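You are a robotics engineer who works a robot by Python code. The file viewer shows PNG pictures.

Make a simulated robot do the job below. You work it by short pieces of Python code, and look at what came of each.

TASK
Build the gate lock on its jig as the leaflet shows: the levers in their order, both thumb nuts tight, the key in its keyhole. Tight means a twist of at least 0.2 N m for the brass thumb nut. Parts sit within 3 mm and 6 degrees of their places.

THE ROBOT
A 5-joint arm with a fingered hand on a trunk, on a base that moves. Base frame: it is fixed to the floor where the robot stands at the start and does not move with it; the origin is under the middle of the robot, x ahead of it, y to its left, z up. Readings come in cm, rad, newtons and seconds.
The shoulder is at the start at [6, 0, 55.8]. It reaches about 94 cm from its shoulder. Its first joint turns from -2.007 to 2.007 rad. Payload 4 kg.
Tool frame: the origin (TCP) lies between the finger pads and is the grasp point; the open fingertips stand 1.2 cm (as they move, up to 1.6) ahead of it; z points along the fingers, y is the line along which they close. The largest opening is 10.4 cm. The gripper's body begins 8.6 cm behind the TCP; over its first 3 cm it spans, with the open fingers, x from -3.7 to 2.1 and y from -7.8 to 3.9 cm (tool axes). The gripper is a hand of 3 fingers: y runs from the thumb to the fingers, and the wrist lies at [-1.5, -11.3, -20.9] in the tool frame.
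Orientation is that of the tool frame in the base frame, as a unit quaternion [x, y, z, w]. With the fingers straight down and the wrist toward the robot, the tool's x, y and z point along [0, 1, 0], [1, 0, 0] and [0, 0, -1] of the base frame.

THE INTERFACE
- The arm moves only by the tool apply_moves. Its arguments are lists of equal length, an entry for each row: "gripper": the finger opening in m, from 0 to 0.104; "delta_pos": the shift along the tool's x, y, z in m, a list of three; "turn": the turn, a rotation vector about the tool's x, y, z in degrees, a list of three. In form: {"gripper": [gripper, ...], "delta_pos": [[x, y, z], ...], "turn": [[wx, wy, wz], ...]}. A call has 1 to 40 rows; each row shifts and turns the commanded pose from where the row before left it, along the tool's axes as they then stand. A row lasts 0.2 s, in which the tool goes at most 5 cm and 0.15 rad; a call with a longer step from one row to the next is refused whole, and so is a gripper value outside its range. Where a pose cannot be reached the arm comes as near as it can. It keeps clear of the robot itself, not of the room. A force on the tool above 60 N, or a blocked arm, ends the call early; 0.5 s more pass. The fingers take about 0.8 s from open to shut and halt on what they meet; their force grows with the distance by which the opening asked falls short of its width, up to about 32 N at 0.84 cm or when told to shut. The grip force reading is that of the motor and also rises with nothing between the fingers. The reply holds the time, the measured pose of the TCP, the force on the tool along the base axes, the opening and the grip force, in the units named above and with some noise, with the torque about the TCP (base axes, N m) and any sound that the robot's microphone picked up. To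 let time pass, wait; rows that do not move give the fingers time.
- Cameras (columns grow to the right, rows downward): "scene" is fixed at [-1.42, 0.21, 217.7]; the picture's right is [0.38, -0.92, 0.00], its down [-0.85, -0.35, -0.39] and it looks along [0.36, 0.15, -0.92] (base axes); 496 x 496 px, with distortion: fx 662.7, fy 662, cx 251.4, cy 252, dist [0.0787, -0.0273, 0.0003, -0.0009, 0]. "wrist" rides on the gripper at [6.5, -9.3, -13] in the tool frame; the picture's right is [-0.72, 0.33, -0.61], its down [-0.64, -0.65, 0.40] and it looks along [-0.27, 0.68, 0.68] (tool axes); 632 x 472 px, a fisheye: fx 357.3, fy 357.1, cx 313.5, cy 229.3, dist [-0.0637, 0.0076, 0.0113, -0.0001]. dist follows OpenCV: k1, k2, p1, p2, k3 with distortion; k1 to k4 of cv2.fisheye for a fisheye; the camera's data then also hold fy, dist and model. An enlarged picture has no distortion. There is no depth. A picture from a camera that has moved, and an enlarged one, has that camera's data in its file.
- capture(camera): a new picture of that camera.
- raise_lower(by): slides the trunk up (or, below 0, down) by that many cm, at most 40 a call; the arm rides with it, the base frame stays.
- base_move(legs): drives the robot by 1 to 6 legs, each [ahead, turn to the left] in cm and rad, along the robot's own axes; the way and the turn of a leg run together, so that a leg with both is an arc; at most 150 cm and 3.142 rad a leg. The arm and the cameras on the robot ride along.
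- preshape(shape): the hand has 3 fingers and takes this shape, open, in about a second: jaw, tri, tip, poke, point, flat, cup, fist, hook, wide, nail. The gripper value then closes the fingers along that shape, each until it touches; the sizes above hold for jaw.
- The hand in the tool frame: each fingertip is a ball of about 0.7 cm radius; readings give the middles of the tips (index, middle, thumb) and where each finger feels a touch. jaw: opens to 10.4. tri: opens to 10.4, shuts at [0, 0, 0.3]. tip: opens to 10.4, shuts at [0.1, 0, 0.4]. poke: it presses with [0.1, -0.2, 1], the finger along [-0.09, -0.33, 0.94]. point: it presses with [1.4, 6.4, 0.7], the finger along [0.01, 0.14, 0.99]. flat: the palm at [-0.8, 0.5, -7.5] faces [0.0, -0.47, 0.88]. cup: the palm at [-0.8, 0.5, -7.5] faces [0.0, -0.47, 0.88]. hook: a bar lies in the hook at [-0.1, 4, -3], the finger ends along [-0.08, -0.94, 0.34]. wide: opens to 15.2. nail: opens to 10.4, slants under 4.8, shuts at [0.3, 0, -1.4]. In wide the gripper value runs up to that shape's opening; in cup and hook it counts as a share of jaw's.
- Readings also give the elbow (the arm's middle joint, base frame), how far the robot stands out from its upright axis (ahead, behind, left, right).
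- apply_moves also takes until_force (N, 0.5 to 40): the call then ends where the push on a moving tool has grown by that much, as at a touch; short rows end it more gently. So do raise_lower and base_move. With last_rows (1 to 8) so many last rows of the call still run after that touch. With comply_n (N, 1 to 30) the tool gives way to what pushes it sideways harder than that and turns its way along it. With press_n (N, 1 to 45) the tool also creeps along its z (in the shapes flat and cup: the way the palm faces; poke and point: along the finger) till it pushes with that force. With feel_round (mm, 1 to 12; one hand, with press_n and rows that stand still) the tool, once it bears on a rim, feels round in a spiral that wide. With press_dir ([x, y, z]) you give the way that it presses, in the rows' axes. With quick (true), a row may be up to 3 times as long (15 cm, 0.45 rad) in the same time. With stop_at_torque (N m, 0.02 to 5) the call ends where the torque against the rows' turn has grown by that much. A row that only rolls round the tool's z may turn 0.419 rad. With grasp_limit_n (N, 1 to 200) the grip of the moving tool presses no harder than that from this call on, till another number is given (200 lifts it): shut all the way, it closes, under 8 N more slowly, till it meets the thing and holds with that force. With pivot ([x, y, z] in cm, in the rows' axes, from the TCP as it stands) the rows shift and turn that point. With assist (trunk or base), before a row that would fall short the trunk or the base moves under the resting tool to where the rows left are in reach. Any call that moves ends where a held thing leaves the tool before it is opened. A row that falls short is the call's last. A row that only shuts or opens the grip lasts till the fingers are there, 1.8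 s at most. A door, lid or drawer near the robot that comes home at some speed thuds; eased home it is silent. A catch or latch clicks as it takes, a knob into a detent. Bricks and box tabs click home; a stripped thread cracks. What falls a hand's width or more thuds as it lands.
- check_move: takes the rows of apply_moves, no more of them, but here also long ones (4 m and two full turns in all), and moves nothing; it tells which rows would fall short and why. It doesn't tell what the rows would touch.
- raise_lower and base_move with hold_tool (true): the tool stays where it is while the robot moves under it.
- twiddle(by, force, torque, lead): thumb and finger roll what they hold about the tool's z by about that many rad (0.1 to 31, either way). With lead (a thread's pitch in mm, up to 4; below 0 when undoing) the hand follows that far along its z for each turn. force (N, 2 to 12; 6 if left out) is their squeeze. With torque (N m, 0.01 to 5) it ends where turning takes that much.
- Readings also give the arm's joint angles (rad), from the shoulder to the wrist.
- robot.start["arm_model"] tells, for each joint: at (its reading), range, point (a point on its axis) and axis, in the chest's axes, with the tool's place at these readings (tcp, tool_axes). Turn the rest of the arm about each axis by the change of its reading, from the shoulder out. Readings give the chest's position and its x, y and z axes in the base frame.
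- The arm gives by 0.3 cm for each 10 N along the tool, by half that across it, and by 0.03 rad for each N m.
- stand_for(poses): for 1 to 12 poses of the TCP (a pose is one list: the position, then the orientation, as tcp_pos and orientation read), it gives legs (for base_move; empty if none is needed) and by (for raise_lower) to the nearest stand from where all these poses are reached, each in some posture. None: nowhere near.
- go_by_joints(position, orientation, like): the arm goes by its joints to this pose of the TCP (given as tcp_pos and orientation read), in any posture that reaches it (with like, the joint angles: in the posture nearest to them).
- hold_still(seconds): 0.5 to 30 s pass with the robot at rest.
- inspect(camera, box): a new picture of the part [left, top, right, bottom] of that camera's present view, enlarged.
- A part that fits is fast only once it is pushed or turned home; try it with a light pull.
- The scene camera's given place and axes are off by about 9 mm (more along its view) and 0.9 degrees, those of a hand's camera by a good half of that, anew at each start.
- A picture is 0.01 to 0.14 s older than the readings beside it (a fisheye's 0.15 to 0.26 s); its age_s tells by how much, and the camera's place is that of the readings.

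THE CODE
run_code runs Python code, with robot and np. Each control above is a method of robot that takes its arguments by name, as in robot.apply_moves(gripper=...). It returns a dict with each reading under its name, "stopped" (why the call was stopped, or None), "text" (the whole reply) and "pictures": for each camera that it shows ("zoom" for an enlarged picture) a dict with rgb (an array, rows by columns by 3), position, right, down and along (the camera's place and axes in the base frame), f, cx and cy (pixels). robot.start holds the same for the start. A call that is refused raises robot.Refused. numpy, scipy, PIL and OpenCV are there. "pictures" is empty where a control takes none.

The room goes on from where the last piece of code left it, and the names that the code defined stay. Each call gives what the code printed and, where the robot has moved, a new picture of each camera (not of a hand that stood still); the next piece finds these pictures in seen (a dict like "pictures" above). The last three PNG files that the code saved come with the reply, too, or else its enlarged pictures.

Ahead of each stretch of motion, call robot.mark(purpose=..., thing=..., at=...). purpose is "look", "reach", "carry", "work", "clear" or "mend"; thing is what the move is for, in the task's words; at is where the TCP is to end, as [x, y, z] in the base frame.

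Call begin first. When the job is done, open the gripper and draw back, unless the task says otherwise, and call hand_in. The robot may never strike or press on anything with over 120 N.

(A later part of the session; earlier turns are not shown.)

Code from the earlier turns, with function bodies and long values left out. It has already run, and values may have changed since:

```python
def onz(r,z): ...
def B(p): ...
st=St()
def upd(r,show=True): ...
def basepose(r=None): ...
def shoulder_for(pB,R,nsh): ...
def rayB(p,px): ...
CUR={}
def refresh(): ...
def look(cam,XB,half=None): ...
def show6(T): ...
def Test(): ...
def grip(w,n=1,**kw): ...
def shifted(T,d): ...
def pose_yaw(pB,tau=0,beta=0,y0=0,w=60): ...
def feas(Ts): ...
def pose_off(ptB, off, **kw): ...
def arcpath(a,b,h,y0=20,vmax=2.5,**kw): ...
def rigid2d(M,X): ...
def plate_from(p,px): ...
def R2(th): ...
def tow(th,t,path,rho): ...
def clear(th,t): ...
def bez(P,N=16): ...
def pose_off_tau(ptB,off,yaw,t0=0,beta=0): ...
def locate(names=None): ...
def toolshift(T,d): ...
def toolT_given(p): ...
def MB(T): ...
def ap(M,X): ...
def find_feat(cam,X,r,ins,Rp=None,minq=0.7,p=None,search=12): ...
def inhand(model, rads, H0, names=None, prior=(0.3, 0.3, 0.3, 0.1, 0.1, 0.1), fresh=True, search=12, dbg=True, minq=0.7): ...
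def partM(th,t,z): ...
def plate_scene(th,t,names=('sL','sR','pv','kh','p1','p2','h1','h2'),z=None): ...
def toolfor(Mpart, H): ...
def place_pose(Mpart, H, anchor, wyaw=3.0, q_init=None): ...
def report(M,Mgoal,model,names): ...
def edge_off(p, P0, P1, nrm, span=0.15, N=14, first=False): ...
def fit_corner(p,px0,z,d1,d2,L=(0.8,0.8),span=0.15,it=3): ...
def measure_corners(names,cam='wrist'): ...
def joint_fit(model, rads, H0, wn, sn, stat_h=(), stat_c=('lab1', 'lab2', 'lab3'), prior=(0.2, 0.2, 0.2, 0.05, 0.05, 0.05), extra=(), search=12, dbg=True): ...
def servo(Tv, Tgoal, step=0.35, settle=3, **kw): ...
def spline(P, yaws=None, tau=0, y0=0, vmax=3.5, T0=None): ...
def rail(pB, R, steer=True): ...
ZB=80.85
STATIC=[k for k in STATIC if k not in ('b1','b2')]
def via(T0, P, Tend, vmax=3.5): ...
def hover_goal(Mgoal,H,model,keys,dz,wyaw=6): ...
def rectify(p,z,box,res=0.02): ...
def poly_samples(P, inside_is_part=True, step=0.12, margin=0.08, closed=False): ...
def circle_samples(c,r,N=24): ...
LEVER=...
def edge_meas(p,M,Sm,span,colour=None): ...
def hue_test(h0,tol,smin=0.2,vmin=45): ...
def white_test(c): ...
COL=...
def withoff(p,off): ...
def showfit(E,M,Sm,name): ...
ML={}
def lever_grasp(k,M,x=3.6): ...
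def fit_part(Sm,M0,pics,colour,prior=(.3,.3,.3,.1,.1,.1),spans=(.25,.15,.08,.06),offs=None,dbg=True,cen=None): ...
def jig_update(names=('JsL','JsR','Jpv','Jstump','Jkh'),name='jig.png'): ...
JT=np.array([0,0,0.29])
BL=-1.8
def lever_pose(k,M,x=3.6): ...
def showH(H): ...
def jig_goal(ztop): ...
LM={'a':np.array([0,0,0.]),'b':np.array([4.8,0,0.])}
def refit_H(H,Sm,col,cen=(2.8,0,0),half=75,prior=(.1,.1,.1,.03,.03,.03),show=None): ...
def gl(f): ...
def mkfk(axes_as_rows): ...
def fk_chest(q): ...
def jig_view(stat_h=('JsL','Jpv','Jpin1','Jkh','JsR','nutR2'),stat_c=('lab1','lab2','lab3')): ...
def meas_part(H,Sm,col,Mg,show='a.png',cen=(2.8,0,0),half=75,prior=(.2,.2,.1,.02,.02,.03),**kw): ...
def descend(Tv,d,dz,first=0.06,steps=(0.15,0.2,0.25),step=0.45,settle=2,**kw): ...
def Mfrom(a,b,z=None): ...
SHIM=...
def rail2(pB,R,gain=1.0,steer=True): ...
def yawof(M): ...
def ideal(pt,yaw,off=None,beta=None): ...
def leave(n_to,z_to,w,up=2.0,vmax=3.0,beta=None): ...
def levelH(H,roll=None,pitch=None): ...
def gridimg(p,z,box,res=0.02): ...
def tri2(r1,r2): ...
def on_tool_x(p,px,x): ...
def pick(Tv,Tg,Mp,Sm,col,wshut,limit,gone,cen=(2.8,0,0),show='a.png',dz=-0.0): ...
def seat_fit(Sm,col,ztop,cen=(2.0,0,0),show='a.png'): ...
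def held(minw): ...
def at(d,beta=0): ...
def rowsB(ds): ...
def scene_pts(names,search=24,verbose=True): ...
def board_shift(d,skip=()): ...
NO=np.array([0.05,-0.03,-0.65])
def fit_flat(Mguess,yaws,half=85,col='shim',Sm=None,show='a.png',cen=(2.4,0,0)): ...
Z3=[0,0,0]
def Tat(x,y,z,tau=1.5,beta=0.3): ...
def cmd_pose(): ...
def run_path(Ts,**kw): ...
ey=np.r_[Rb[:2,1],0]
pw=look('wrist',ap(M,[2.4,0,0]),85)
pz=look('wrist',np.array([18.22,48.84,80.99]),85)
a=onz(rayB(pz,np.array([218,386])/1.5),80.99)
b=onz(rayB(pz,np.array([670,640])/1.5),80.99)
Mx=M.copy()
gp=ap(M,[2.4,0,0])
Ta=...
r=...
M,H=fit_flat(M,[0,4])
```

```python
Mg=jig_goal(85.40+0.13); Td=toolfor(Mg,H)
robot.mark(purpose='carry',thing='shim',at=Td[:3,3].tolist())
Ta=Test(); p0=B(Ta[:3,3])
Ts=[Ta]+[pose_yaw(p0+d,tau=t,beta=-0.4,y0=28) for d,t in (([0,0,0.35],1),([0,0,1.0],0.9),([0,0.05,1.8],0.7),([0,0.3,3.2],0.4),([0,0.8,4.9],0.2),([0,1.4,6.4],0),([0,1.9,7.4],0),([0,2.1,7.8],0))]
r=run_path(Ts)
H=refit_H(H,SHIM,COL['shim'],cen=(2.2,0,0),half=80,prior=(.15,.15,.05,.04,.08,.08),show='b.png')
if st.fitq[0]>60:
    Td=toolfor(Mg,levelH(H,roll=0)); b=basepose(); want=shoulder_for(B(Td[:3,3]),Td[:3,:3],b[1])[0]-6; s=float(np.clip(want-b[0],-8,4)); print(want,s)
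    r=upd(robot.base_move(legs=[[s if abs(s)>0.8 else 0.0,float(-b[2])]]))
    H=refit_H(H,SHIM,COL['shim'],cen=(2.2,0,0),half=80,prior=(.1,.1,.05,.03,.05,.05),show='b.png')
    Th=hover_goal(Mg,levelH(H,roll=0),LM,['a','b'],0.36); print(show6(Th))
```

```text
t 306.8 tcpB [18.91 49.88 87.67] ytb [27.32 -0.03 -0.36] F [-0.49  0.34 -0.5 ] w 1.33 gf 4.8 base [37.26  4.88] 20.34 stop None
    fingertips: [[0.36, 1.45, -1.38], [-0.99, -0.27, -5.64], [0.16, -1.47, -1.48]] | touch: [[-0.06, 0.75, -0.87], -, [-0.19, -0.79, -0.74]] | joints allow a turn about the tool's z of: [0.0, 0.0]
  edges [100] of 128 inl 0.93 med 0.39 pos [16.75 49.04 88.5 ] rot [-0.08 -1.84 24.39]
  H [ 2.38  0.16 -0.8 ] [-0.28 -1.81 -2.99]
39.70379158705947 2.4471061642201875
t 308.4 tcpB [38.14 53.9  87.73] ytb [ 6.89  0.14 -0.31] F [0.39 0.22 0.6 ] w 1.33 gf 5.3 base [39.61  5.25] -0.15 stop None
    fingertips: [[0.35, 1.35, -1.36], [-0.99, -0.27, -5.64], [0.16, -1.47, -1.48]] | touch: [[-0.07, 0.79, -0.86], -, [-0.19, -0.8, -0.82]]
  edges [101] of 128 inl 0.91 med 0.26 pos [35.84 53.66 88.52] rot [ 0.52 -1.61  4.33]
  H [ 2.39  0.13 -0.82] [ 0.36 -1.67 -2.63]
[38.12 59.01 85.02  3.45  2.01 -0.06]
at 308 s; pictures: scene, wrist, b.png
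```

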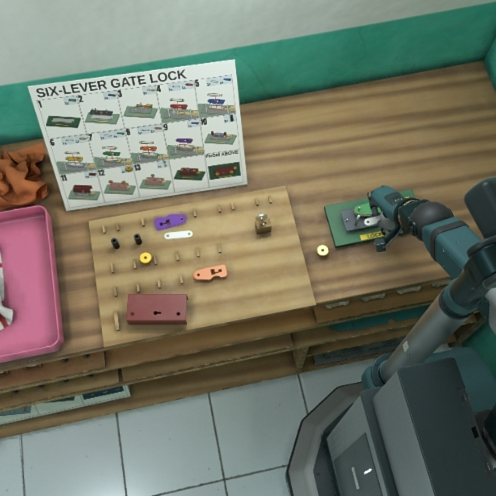

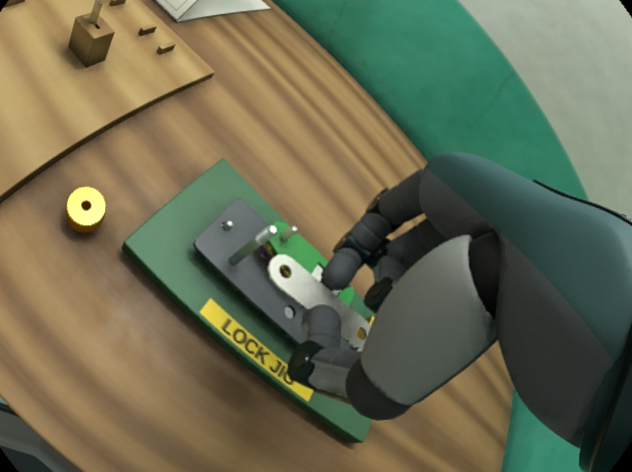

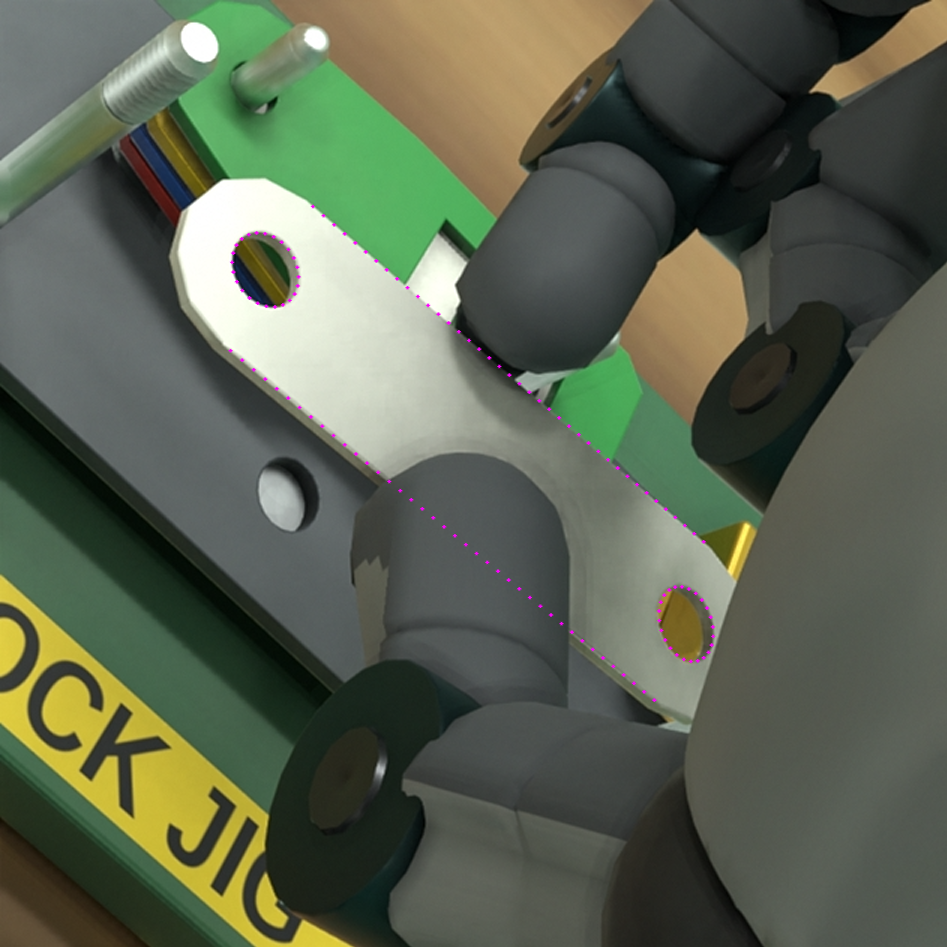

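```python
Ta=Test(); e=B(Th[:3,3])
r=run_path(via(Ta,[[e[0],e[1]-0.9,86.9]],Th,vmax=1.6),settle=3)
Tv,M,H2=meas_part(H,SHIM,COL['shim'],Mg,cen=(2.2,0,0),half=80,prior=(.2,.2,.1,.03,.03,.03))
```

```text
t 310.3 tcpB [38.21 59.11 84.97] ytb [ 3.45  2.   -0.17] F [ 0.04  0.58 -0.2 ] w 1.33 gf 5.0 base [39.62  5.25] -0.08 stop None
    mean force: [0.39, 0.03, -0.16] | fingertips: [[0.35, 1.35, -1.36], [-0.99, -0.27, -5.64], [0.16, -1.47, -1.48]] | touch: [[-0.12, 0.77, -0.86], -, [-0.21, -0.73, -0.73]] | joints allow a turn about the tool's z of: [0.0, 0.0]
  jig ['lab1', 'lab2', 'JsL', 'Jpin1', 'JsR', 'nutR2'] res 0.55 vision [38.14 59.23 84.91  3.6   2.1  -0.25] est [38.18 59.13 85.02  3.43  2.05 -0.22]
  edges [100, 56] of 128 inl 0.94 med 0.3 pos [35.8  59.25 85.74] rot [ 1.09 -0.13  0.72]
  part rot [ 1.09 -0.13  0.72] goal yaw 0.81 {'a': [0.039, 0.248, 0.214], 'b': [0.039, 0.241, 0.225]}
  H [ 2.37  0.18 -0.75] [ 0.94 -2.24 -2.87]
at 310 s; pictures: scene, wrist, a.png
```

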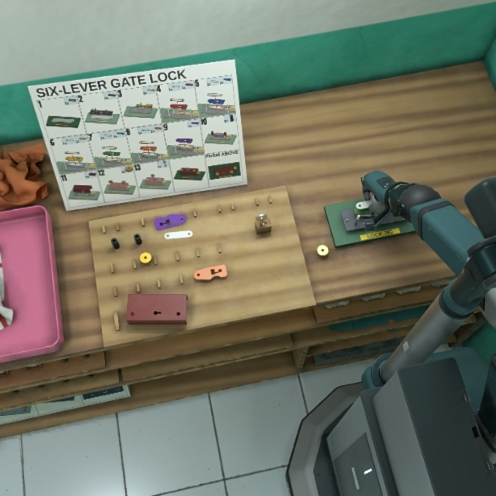

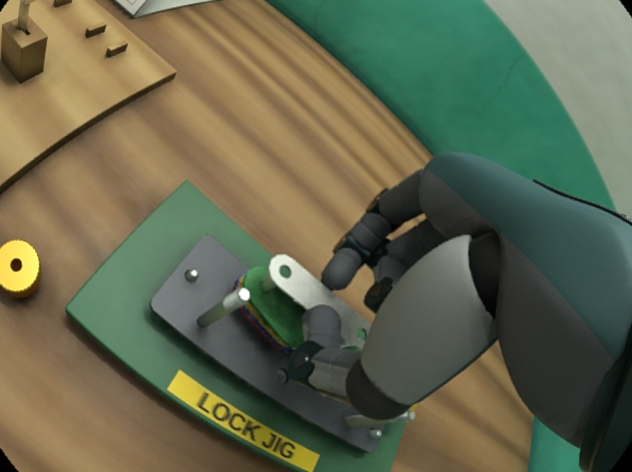

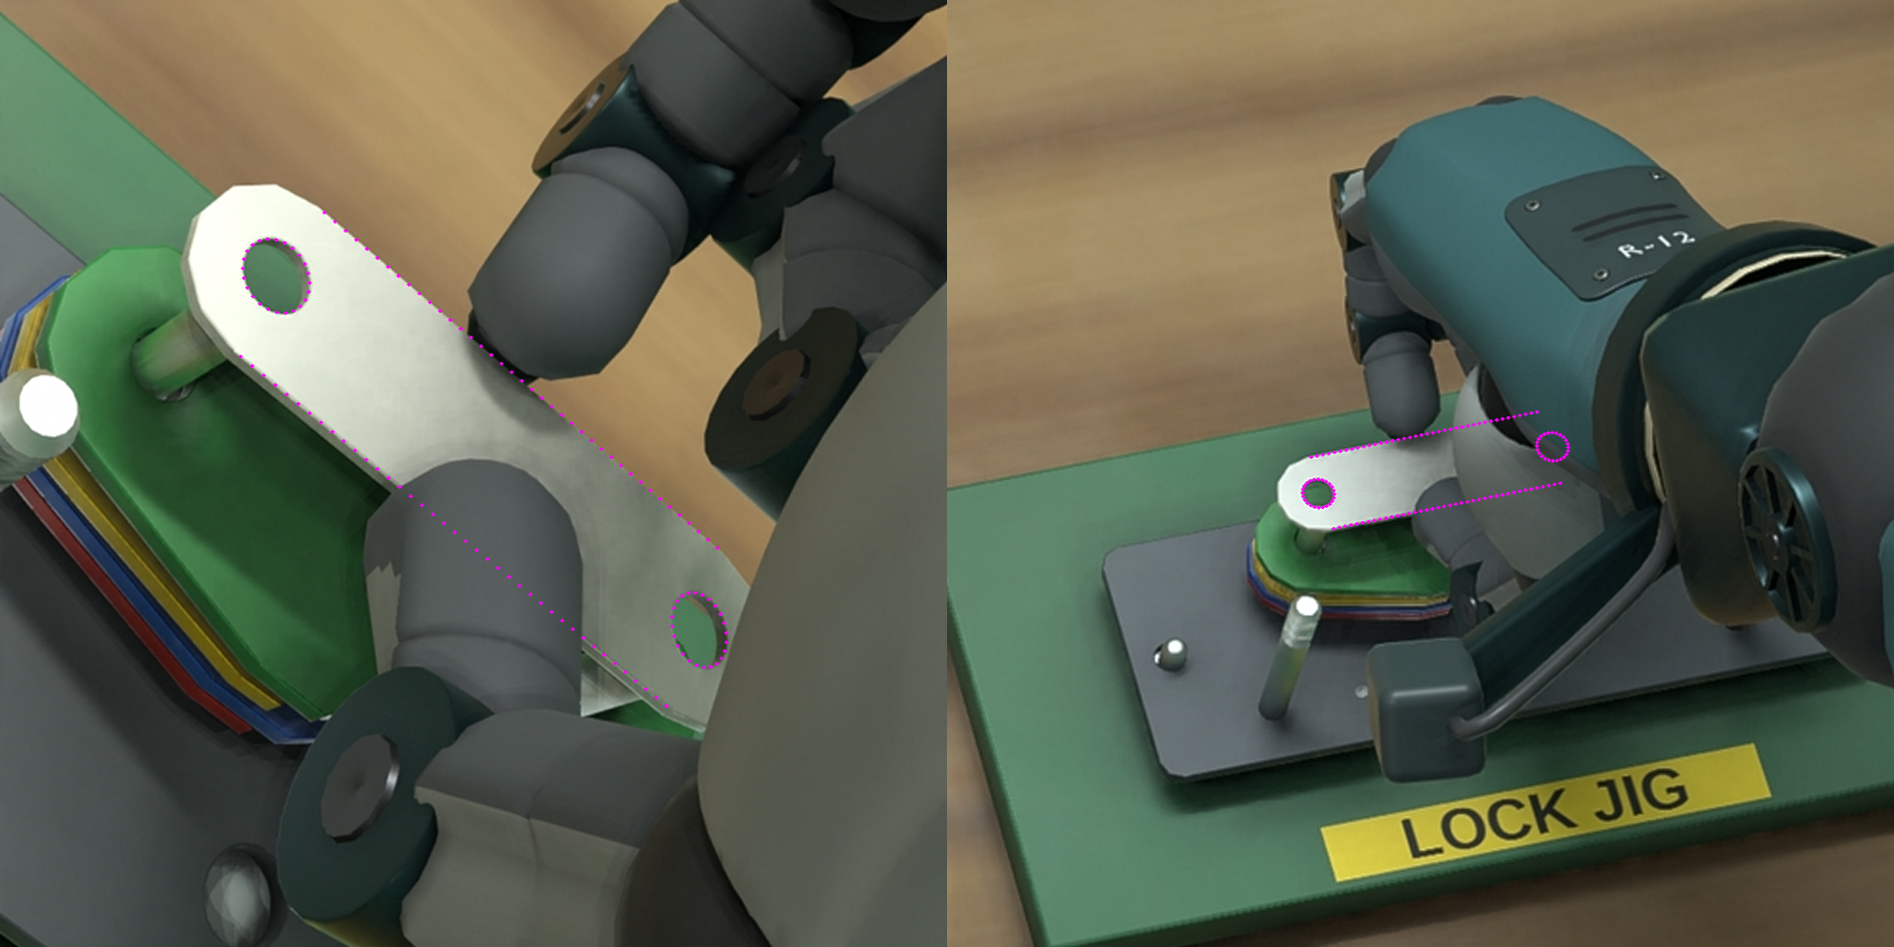

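```python
JB=np.array([0.0,-0.13,0.08])
def err_ab(M,Mg): return np.array([ap(M,LM[k])-ap(Mg,LM[k]) for k in 'ab'])
r=servo(Tv,shifted(Tv,[-0.04,-0.22,-0.08]),settle=3)
Tv,M,H2=meas_part(H2,SHIM,COL['shim'],Mg,cen=(2.2,0,0),half=80,prior=(.2,.2,.1,.03,.03,.03),show='b.png')
e=err_ab(M,Mg); m=e.mean(0)
if np.abs(m[:2]).max()<0.1 and abs(e[0,1]-e[1,1])<0.12:
    r=descend(Tv,-m[:2]*0.8,85.53+m[2]-84.42,first=max(0.02,e[:,2].min()-0.04),until_force=2.5)
    Tv,M=seat_fit(SHIM,COL['shim'],84.45,cen=(2.2,0,0))
```

```text
t 311.2 tcpB [38.14 58.86 84.94] ytb [ 3.61  2.15 -0.23] F [ 0.45  0.3  -0.3 ] w 1.33 gf 4.8 base [39.62  5.25] -0.08 stop None
    mean force: [0.22, 0.19, 0.15] | fingertips: [[0.35, 1.35, -1.36], [-0.99, -0.27, -5.64], [0.16, -1.47, -1.48]] | touch: [[-0.15, 0.84, -0.97], -, [-0.24, -0.89, -0.8]] | joints allow a turn about the tool's z of: [0.0, 0.0]
  jig ['lab1', 'lab2', 'JsL', 'Jpin1', 'JsR', 'nutR2'] res 0.59 vision [38.09 59.04 84.78  3.61  2.12 -0.24] est [38.08 58.91 84.96  3.54  2.04 -0.11]
  edges [99, 56] of 128 inl 0.93 med 0.26 pos [35.75 59.08 85.61] rot [ 1.29 -0.25  0.65]
  part rot [ 1.29 -0.25  0.65] goal yaw 0.81 {'a': [-0.006, 0.071, 0.077], 'b': [-0.006, 0.057, 0.097]}
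  H [ 2.36  0.18 -0.74] [ 1.16 -2.37 -2.96]
t 313.2 tcpB [38.08 58.84 83.7 ] ytb [ 3.61  2.15 -0.23] F [-0.5  -0.02  0.1 ] w 1.33 gf 5.0 base [39.62  5.25] -0.08 stop None
    mean force: [-0.38, 0.19, -0.17] | fingertips: [[0.35, 1.35, -1.36], [-0.99, -0.27, -5.64], [0.16, -1.47, -1.48]] | touch: [[-0.1, 0.78, -0.84], -, [-0.28, -0.87, -0.78]] | joints allow a turn about the tool's z of: [0.0, 0.0]
  jig ['lab1', 'lab2', 'JsL', 'Jpv', 'Jpin1', 'JsR', 'nutR2'] res 1.92 vision [38.08 58.94 83.69  3.63  2.11 -0.25] est [38.04 58.83 83.78  3.54  2.05 -0.17]
  part rot [ 0.99 -0.1   0.91] goal yaw 0.81 {'a': [-0.019, -0.05, 84.521], 'b': [-0.019, -0.042, 84.53]}
at 313 s; pictures: scene, wrist, b.png, a.png
```

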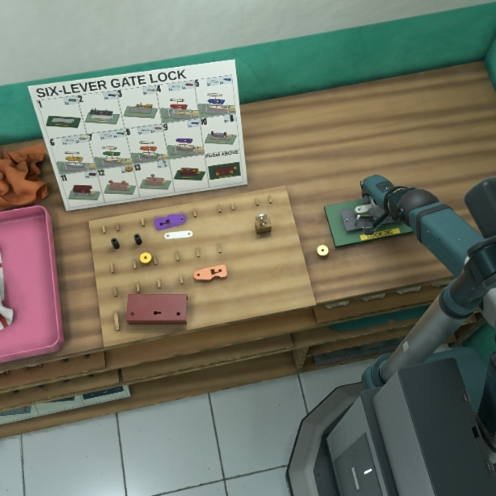

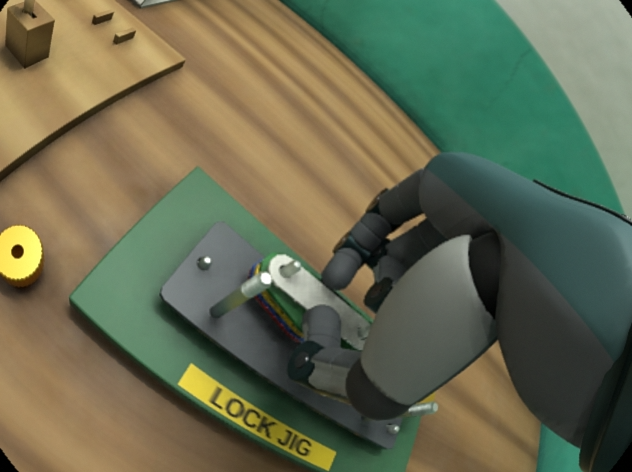

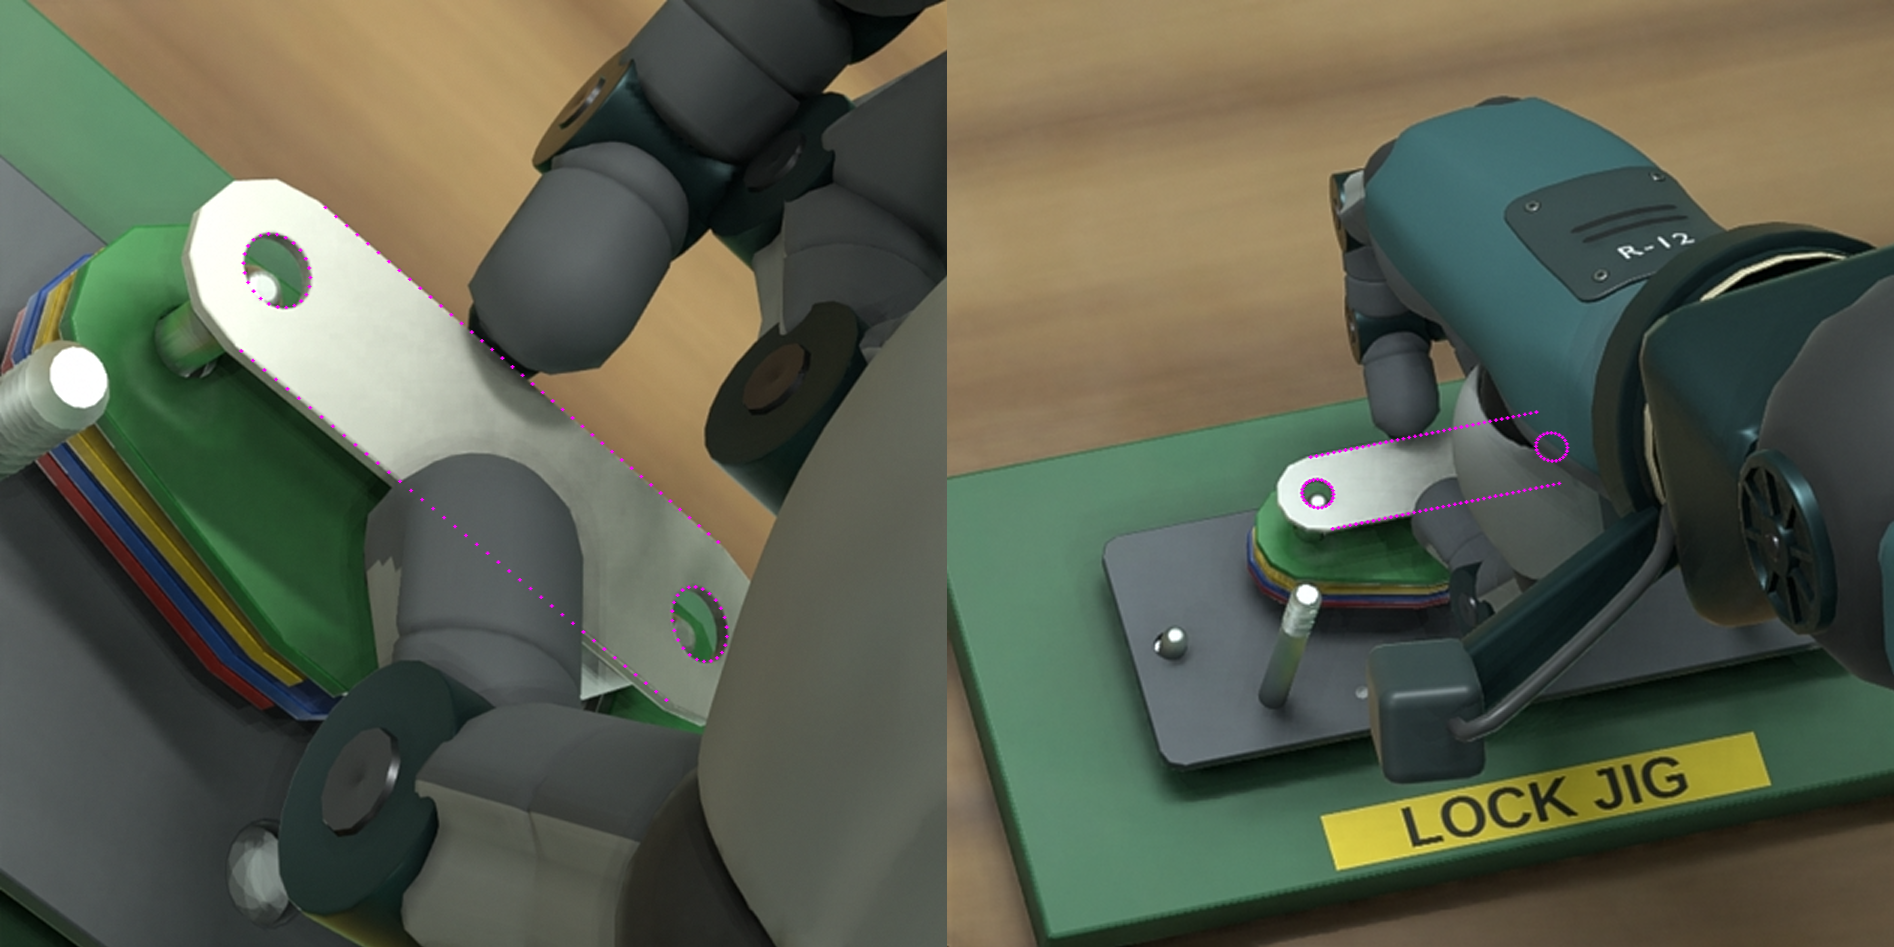

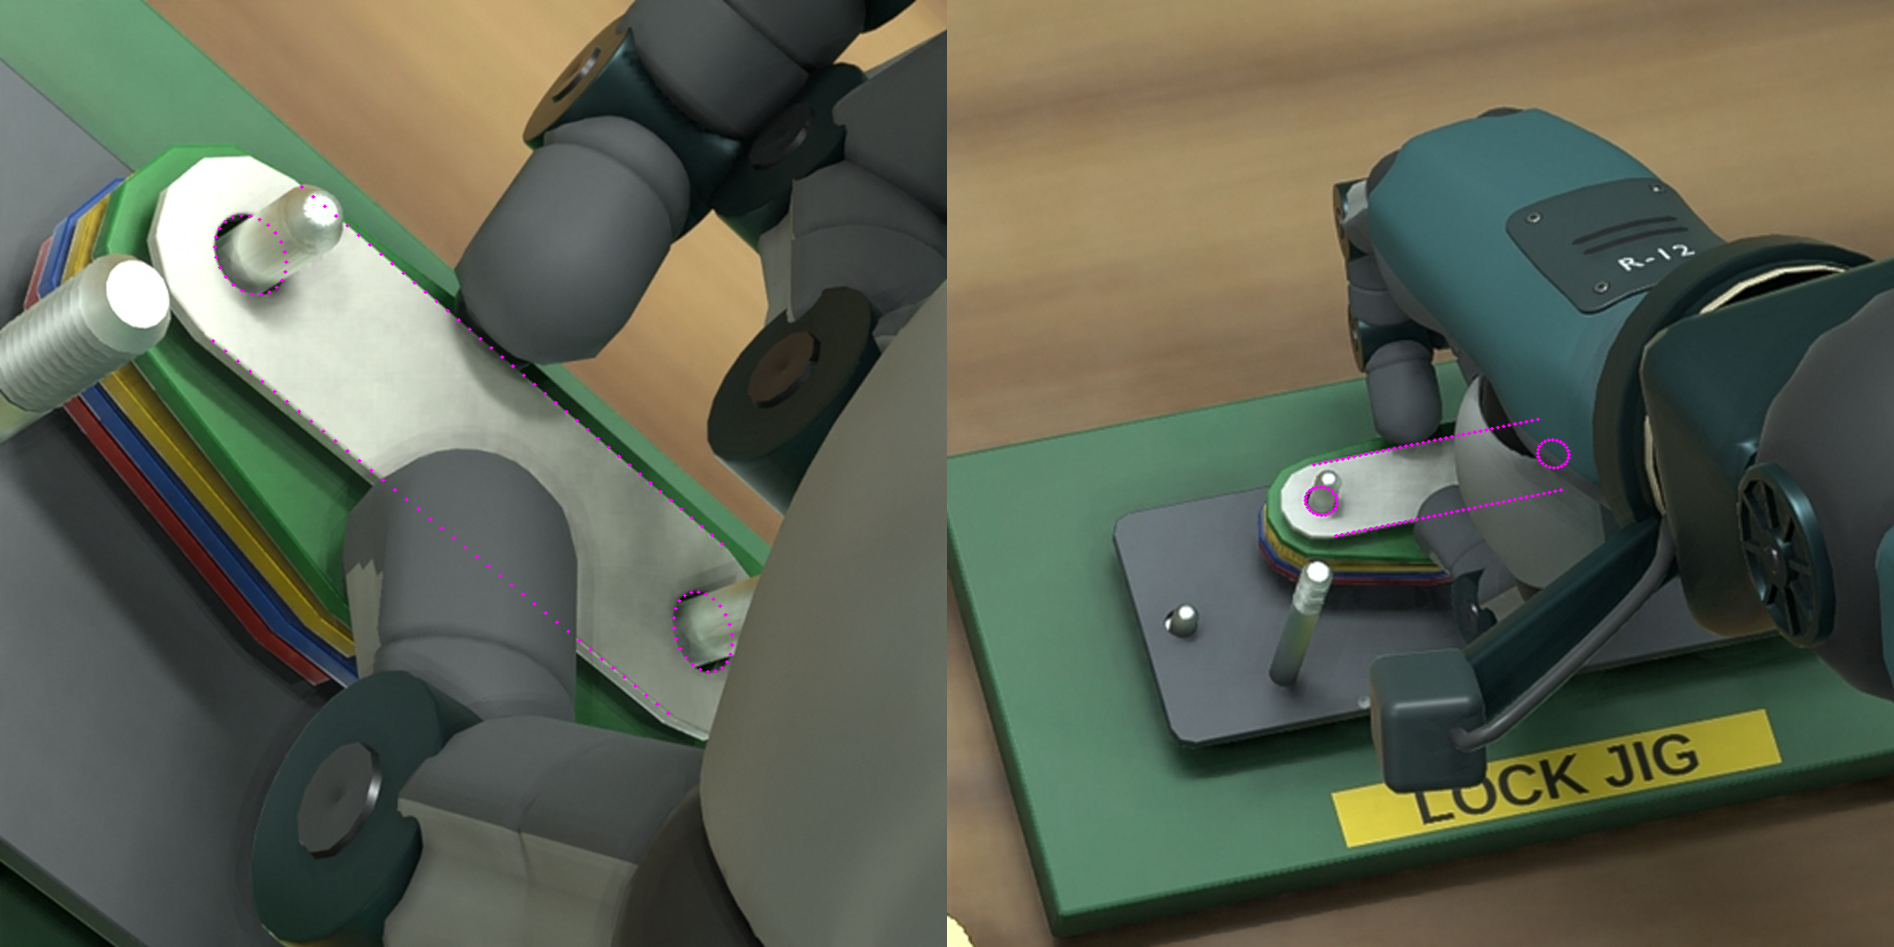

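```python
robot.mark(purpose='clear',thing='shim',at=(st.r['tcp_pos']+np.array([0,0,4.])).tolist())
r=grip(0.019)
for k in ('Ea','Eb'):
    if k in STATIC: STATIC.remove(k)
STATIC+=['Aa','Ab']
gp=lever_grasp('orange',ML['orange'],3.6); Ti=ideal(gp,yawof(ML['orange']))
Ta=Test(); p=B(Ta[:3,3]); Te=pose_yaw(np.array([p[0],B(Ti[:3,3])[1],88.2]),tau=0,beta=BL)
r=run_path(via(Ta,[p+[0,0,2.0],p+[0,-0.8,3.7]],Te,vmax=2.6),grip=0.019)
robot.mark(purpose='reach',thing='orange lever',at=Ti[:3,3].tolist())
r=rail2(B(Ti[:3,3]),Ti[:3,:3])
jig_update()
r=upd(robot.preshape(shape='jaw'))
Tg=pose_off(gp,JT,beta=BL); print(show6(Tg))
r=run_path(via(Test(),[],shifted(Tg,[0,0,1.5]),vmax=1.0),grip=0.029,settle=2)
Tv,off=locate()
```

```text
t 314.3 tcpB [38.09 58.86 83.69] ytb [ 3.61  2.15 -0.23] F [ 0.33  0.13 -0.1 ] w 1.92 gf 0.1 base [39.62  5.25] -0.08 stop None
    mean force: [0.04, -0.02, 0.08] | fingertips: [[0.38, 1.7, -1.37], [-0.93, -0.4, -4.91], [0.24, -1.8, -1.54]] | joints allow a turn about the tool's z of: [0.0, 0.0]
t 315.8 tcpB [38.18 51.98 87.95] ytb [ 7.4   0.02 -2.  ] F [-0.65 -1.13 -0.5 ] w 1.93 gf 0.1 base [39.63  5.26] -0.08 stop None
    fingertips: [[0.38, 1.7, -1.37], [-0.93, -0.38, -4.84], [0.24, -1.8, -1.54]] | joints allow a turn about the tool's z of: [0.0, 0.0]
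  rail -42.59 0.0 (np.float64(-42.59), np.float64(-43.32))
t 318.7 tcpB [-5.31 52.27 87.94] ytb [ 7.4  -0.03 -1.9 ] F [-0.1   0.56  0.  ] w 1.93 gf 0.1 base [-3.69  5.38] -0.13 stop None
    fingertips: [[0.38, 1.7, -1.37], [-0.93, -0.38, -4.84], [0.24, -1.8, -1.54]]
   JsL [34.61 56.39 86.93] moved [0. 0.]
   JsR [44.22 56.43 86.93] moved [-0.  0.]
   Jpv [35.77 59.   85.38] moved [-0.01 -0.  ]
   Jstump [40.54 59.07 85.4 ] moved [0. 0.]
   Jkh [39.41 56.61 82.32] moved [0. 0.]
t 319.6 tcpB [-5.38 52.24 88.03] ytb [ 7.25  0.08 -1.85] F [-0.61  0.17 -0.4 ] w 9.35 gf 0.0 base [-3.67  5.39] -0.2 stop None
    fingertips: [[0.51, 5.71, 0.28], [-1.11, 5.23, 0.45], [0.1, -5.79, 0.17]]
[ 1.43 51.96 82.05 -0.75 -0.   -1.8 ]
t 323.4 tcpB [ 1.54 51.93 83.55] ytb [-0.9   0.2  -1.58] F [-0.06 -0.44 -0.5 ] w 2.84 gf 0.1 base [-3.67  5.39] -0.19 stop None
    mean force: [0.3, 0.18, 0.28] | fingertips: [[0.51, 2.16, 0.38], [-1.04, 2.17, 0.42], [-0.04, -2.22, 0.31]] | joints allow a turn about the tool's z of: [0.0, 0.0]
  loc 5 res 0.92 vision [ 1.33 51.89 83.62 -0.67  0.07 -1.7 ] est [ 1.48 51.93 83.54 -0.89  0.07 -1.71]
at 323 s; pictures: scene, wrist, jig.png
```

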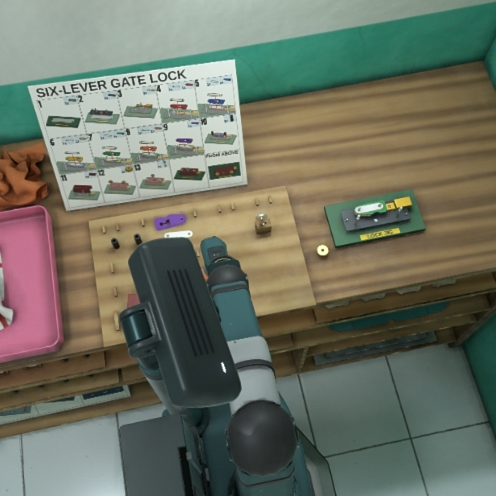

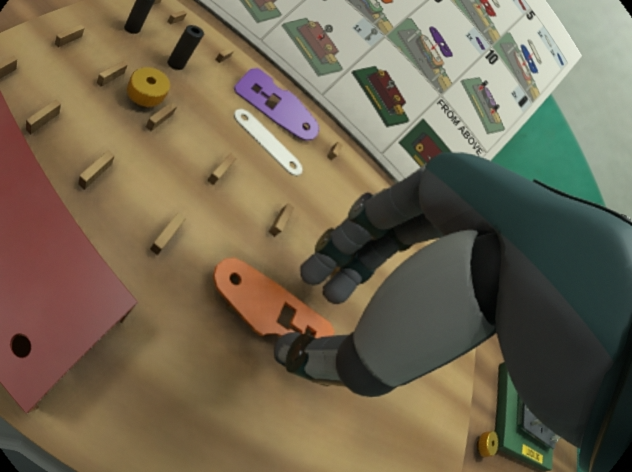

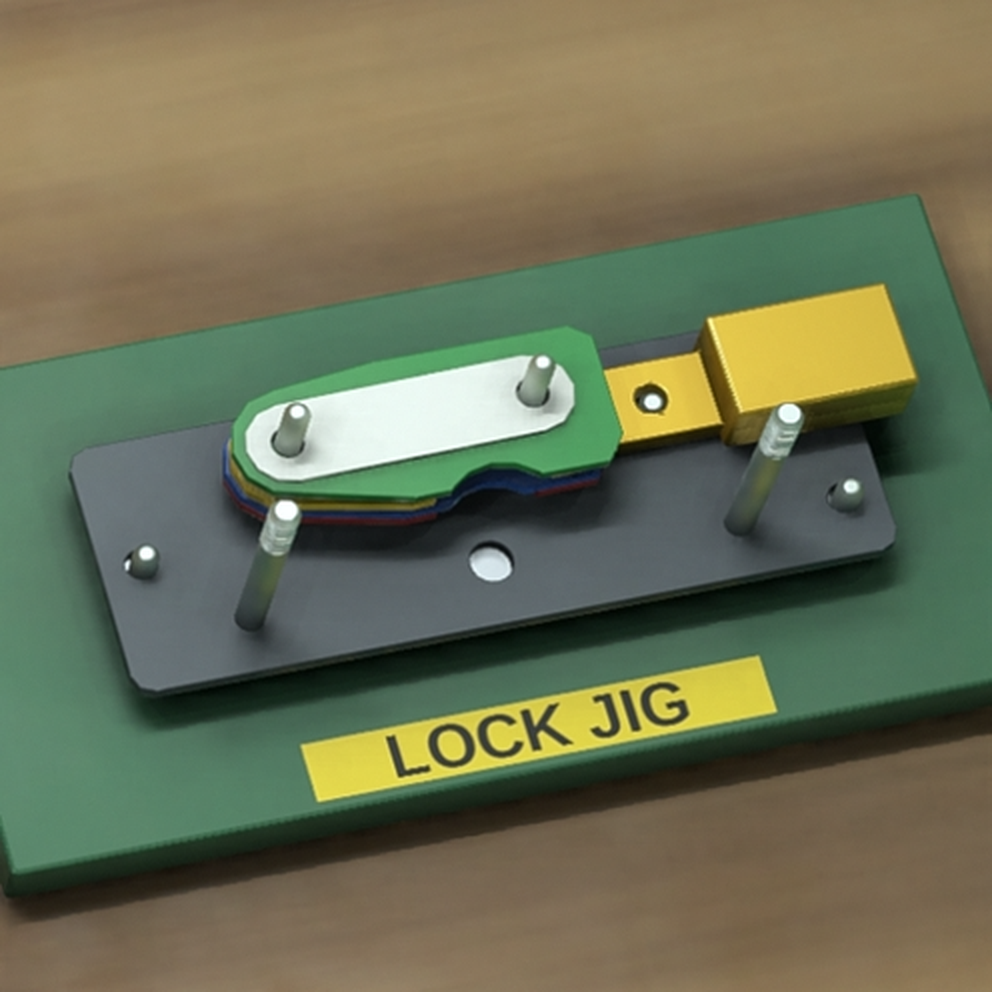

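```python
H=pick(Tv,Tg,ML['orange'],LEVER,COL['orange'],0.011,6.5,['orange'],show='b.png',dz=-0.02)
if held(1.5):
    Mg=jig_goal(85.40+0.22); Td=toolfor(Mg,levelH(H,roll=-2,pitch=-1.3))
    robot.mark(purpose='carry',thing='orange lever',at=Td[:3,3].tolist())
    Ta=Test(); p=B(Ta[:3,3]); Te=pose_yaw(np.array([p[0],53.9,88.8]),tau=0,beta=BL)
    r=run_path(via(Ta,[p+[0,0.1,0.9]],Te,vmax=2.0),settle=0)
    H=refit_H(H,LEVER,COL['orange'],prior=(.15,.15,.1,.02,.06,.05))
    if held(1.5):
        Td=toolfor(Mg,levelH(H,roll=-2))
        r=rail2(B(Td[:3,3]),Td[:3,:3])
        H=refit_H(H,LEVER,COL['orange'],prior=(.1,.1,.1,.02,.05,.03))
        Th=shifted(hover_goal(Mg,H,LM,['a','b'],0.3),JB); print(show6(Th))
        Ta=Test(); e=B(Th[:3,3])
        r=run_path(via(Ta,[[e[0],e[1]-0.9,88.2]],Th,vmax=2.0),settle=3)
        Tv,M,H2=meas_part(H,LEVER,COL['orange'],Mg)
```

```text
t 325.0 tcpB [ 1.62 52.08 82.17] ytb [-0.9   0.04 -1.54] F [0.7  0.13 1.9 ] w 2.92 gf 0.1 base [-3.67  5.39] -0.19 stop stopped in row 4: the force on the tool changed by as much as was asked; the commanded pose now lies on the row's line, as far along as the tool got
    fingertips: [[0.51, 2.16, 0.38], [-1.04, 2.17, 0.42], [-0.04, -2.22, 0.31]] | touch: [-, -, [0.4, -2.61, 1.24]] | joints allow a turn about the tool's z of: [0.0, 0.0] | stopped in row 4: the force on the tool changed by as much as was asked; the commanded pose now lies on the row's line, as far along as the tool got
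t 326.2 tcpB [ 1.61 52.08 82.18] ytb [-0.9   0.04 -1.54] F [-0.92 -0.46  2.2 ] w 1.83 gf 6.5 base [-3.67  5.39] -0.19 stop None
    mean force: [-0.21, -0.24, 1.17] | fingertips: [[0.63, 1.43, 0.41], [-1.14, 1.61, 0.34], [0.07, -1.86, 0.31]] | touch: [[0.59, 0.89, 0.47], [-1.04, 1.08, 0.39], [-0.04, -1.38, 0.35]] | joints allow a turn about the tool's z of: [0.0, 0.0]
  loc 4 res 0.54 vision [ 1.41 52.02 82.18 -0.72  0.01 -1.74] est [ 1.49 52.05 82.12 -0.8  -0.   -1.65]
  edges [115] of 162 inl 0.89 med 0.25 pos [-2.19 51.88 81.88] rot [-0.09  0.05 -1.19]
  H [ 3.59 -0.2   0.29] [-1.83  0.03 -0.47]
t 327.7 tcpB [ 1.46 53.85 89.03] ytb [-0.9   0.1  -1.64] F [-0.34 -0.49 -0.9 ] w 1.84 gf 6.6 base [-3.66  5.38] -0.19 stop None
    fingertips: [[0.63, 1.43, 0.41], [-1.05, 1.55, 0.4], [0.07, -1.86, 0.31]] | touch: [[0.64, 0.9, 0.37], [-1.07, 0.97, 0.37], [-0.04, -1.37, 0.31]] | joints allow a turn about the tool's z of: [0.0, 0.0]
  edges [112] of 162 inl 0.8 med 0.74 pos [-1.97 53.49 88.6 ] rot [-1.05  0.78  0.56]
  H [ 3.6  -0.29  0.31] [-2.66  0.82  1.38]
  rail 37.03 0.01 (np.float64(37.03), np.float64(37.16))
t 330.3 tcpB [38.29 53.79 88.87] ytb [-0.49 -0.01 -1.69] F [-0.3   0.09 -0.3 ] w 1.8 gf 6.4 base [33.5  5.5] 0.12 stop None
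    fingertips: [[0.63, 1.43, 0.41], [-1.05, 1.55, 0.4], [0.07, -1.86, 0.31]] | touch: [[0.57, 1.03, 0.39], [-1.15, 1.05, 0.46], [-0.03, -1.35, 0.26]]
  edges [110] of 162 inl 1.0 med 0.22 pos [34.79 53.58 88.49] rot [-0.53 -1.15 -0.5 ]
  H [ 3.59 -0.26  0.36] [-2.22 -1.16 -0.04]
[39.34 59.18 86.47  0.93 -1.73 -2.06]
t 331.8 tcpB [39.38 59.21 86.48] ytb [ 0.93 -1.71 -2.18] F [-0.23 -0.33 -0.3 ] w 1.81 gf 6.3 base [33.49  5.5 ] 0.13 stop None
    mean force: [-0.04, -0.06, -0.41] | fingertips: [[0.63, 1.43, 0.41], [-1.05, 1.55, 0.4], [0.07, -1.86, 0.31]] | touch: [[0.61, 0.99, 0.46], [-1.08, 0.96, 0.38], [-0.04, -1.33, 0.28]] | joints allow a turn about the tool's z of: [0.0, 0.0]
  jig ['lab1', 'lab2', 'JsL', 'Jpin1', 'Jkh', 'JsR'] res 0.58 vision [39.33 59.25 86.4   0.94 -1.75 -2.21] est [39.37 59.23 86.5   0.9  -1.78 -2.24]
  edges [108, 89] of 162 inl 0.98 med 0.29 pos [35.78 59.05 85.85] rot [ 1.04 -2.97 -0.21]
  part rot [ 1.04 -2.97 -0.21] goal yaw 0.84 {'a': [0.027, 0.051, 0.231], 'b': [0.021, -0.038, 0.48]}
  H [ 3.56 -0.16  0.44] [-1.21 -1.26 -1.03]
at 332 s; pictures: scene, wrist, b.png, a.png
```

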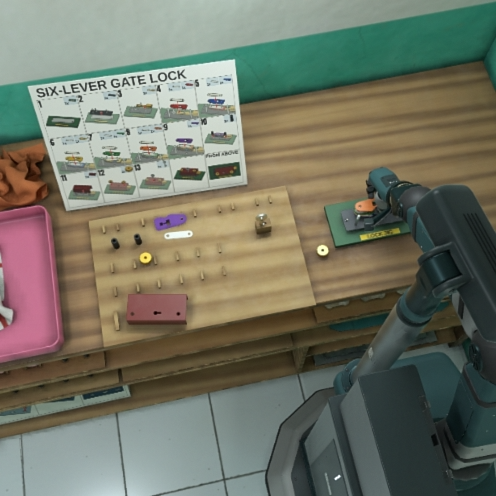

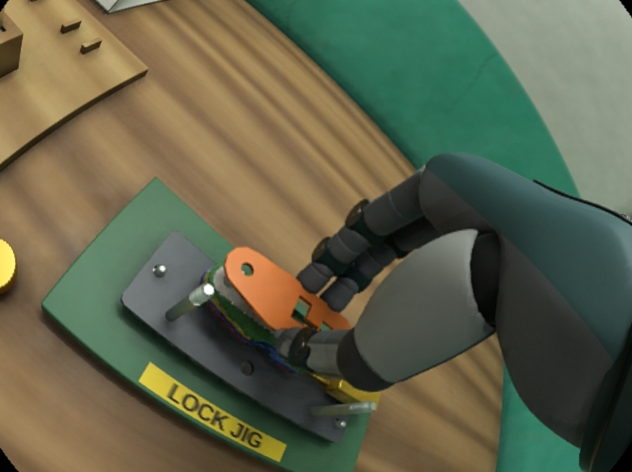

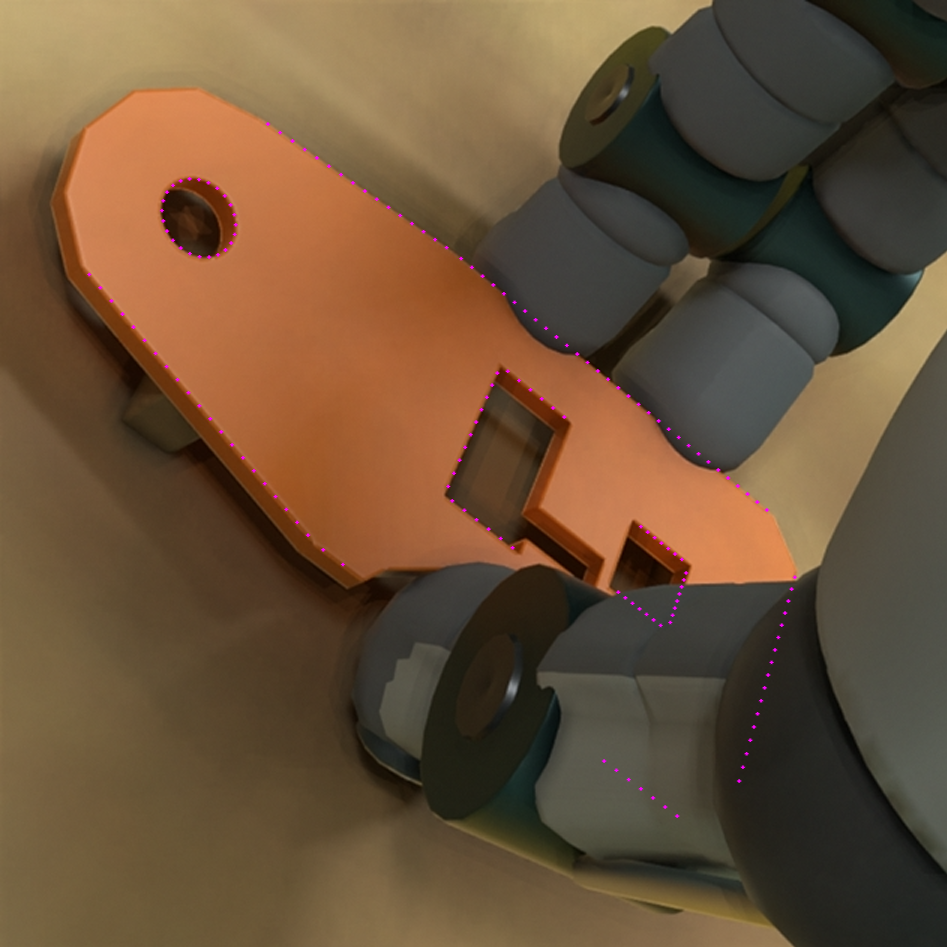

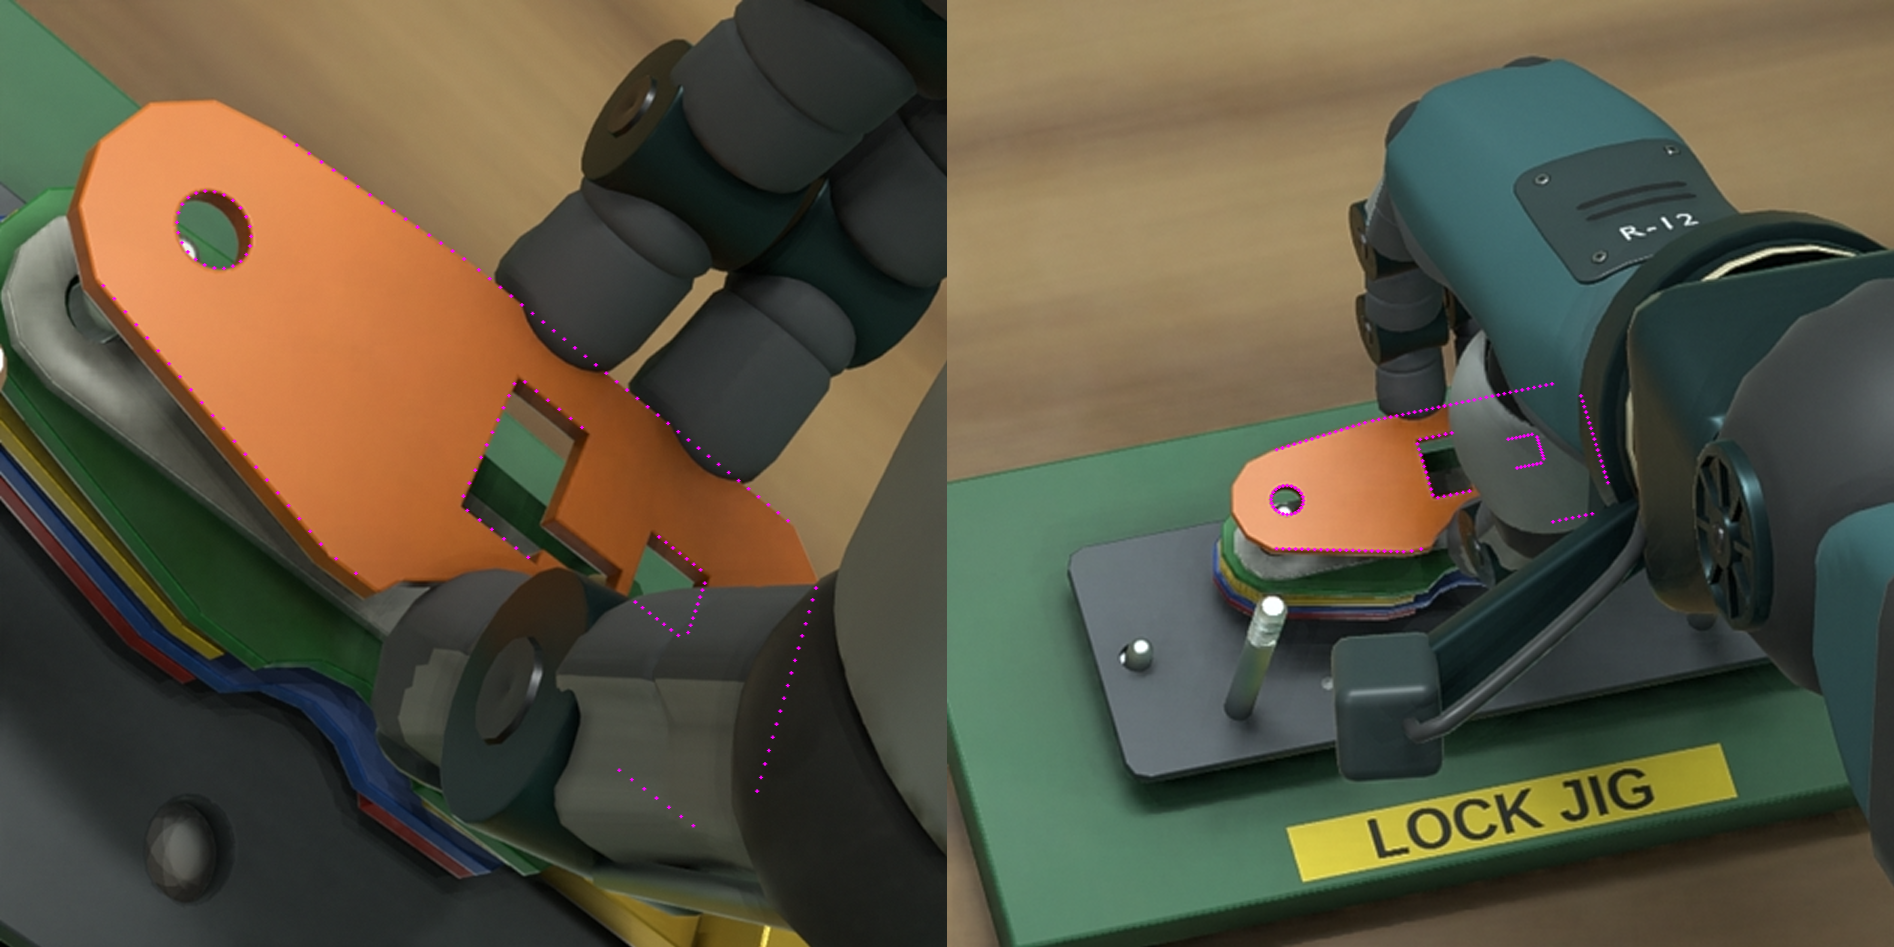

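```python
r=descend(Tv,[-0.02,-0.02],1.28,first=0.18,steps=(0.15,0.15,0.2),step=0.35,until_force=3)
Tv,M=seat_fit(LEVER,COL['orange'],84.6,cen=(2.8,0,0))
```

```text
t 333.9 tcpB [39.15 59.25 85.51] ytb [ 0.93 -1.61 -2.38] F [ 0.8  -0.07  2.3 ] w 1.41 gf 6.3 base [33.51  5.47] 0.12 stop stopped in row 8: the force on the tool changed by as much as was asked; the commanded pose now lies on the row's line, as far along as the tool got
    mean force: [-0.87, 0.37, 5.12] | fingertips: [[0.54, 0.9, 0.18], [-1.11, 1.22, 0.35], [0.09, -0.83, 0.13]] | joints allow a turn about the tool's z of: [0.0, 0.0] | stopped in row 8: the force on the tool changed by as much as was asked; the commanded pose now lies on the row's line, as far along as the tool got
  jig ['lab1', 'lab2', 'JsL', 'Jpv', 'Jpin1', 'Jkh', 'JsR'] res 4.63 vision [39.15 59.28 85.42  0.84 -1.37 -2.36] est [39.18 59.25 85.54  0.84 -1.59 -2.32]
  part rot [-6.15  0.92  2.85] goal yaw 0.84 {'a': [-0.075, -0.152, 84.607], 'b': [-0.081, 0.016, 84.529]}
at 336 s; pictures: scene, wrist, a.png
```

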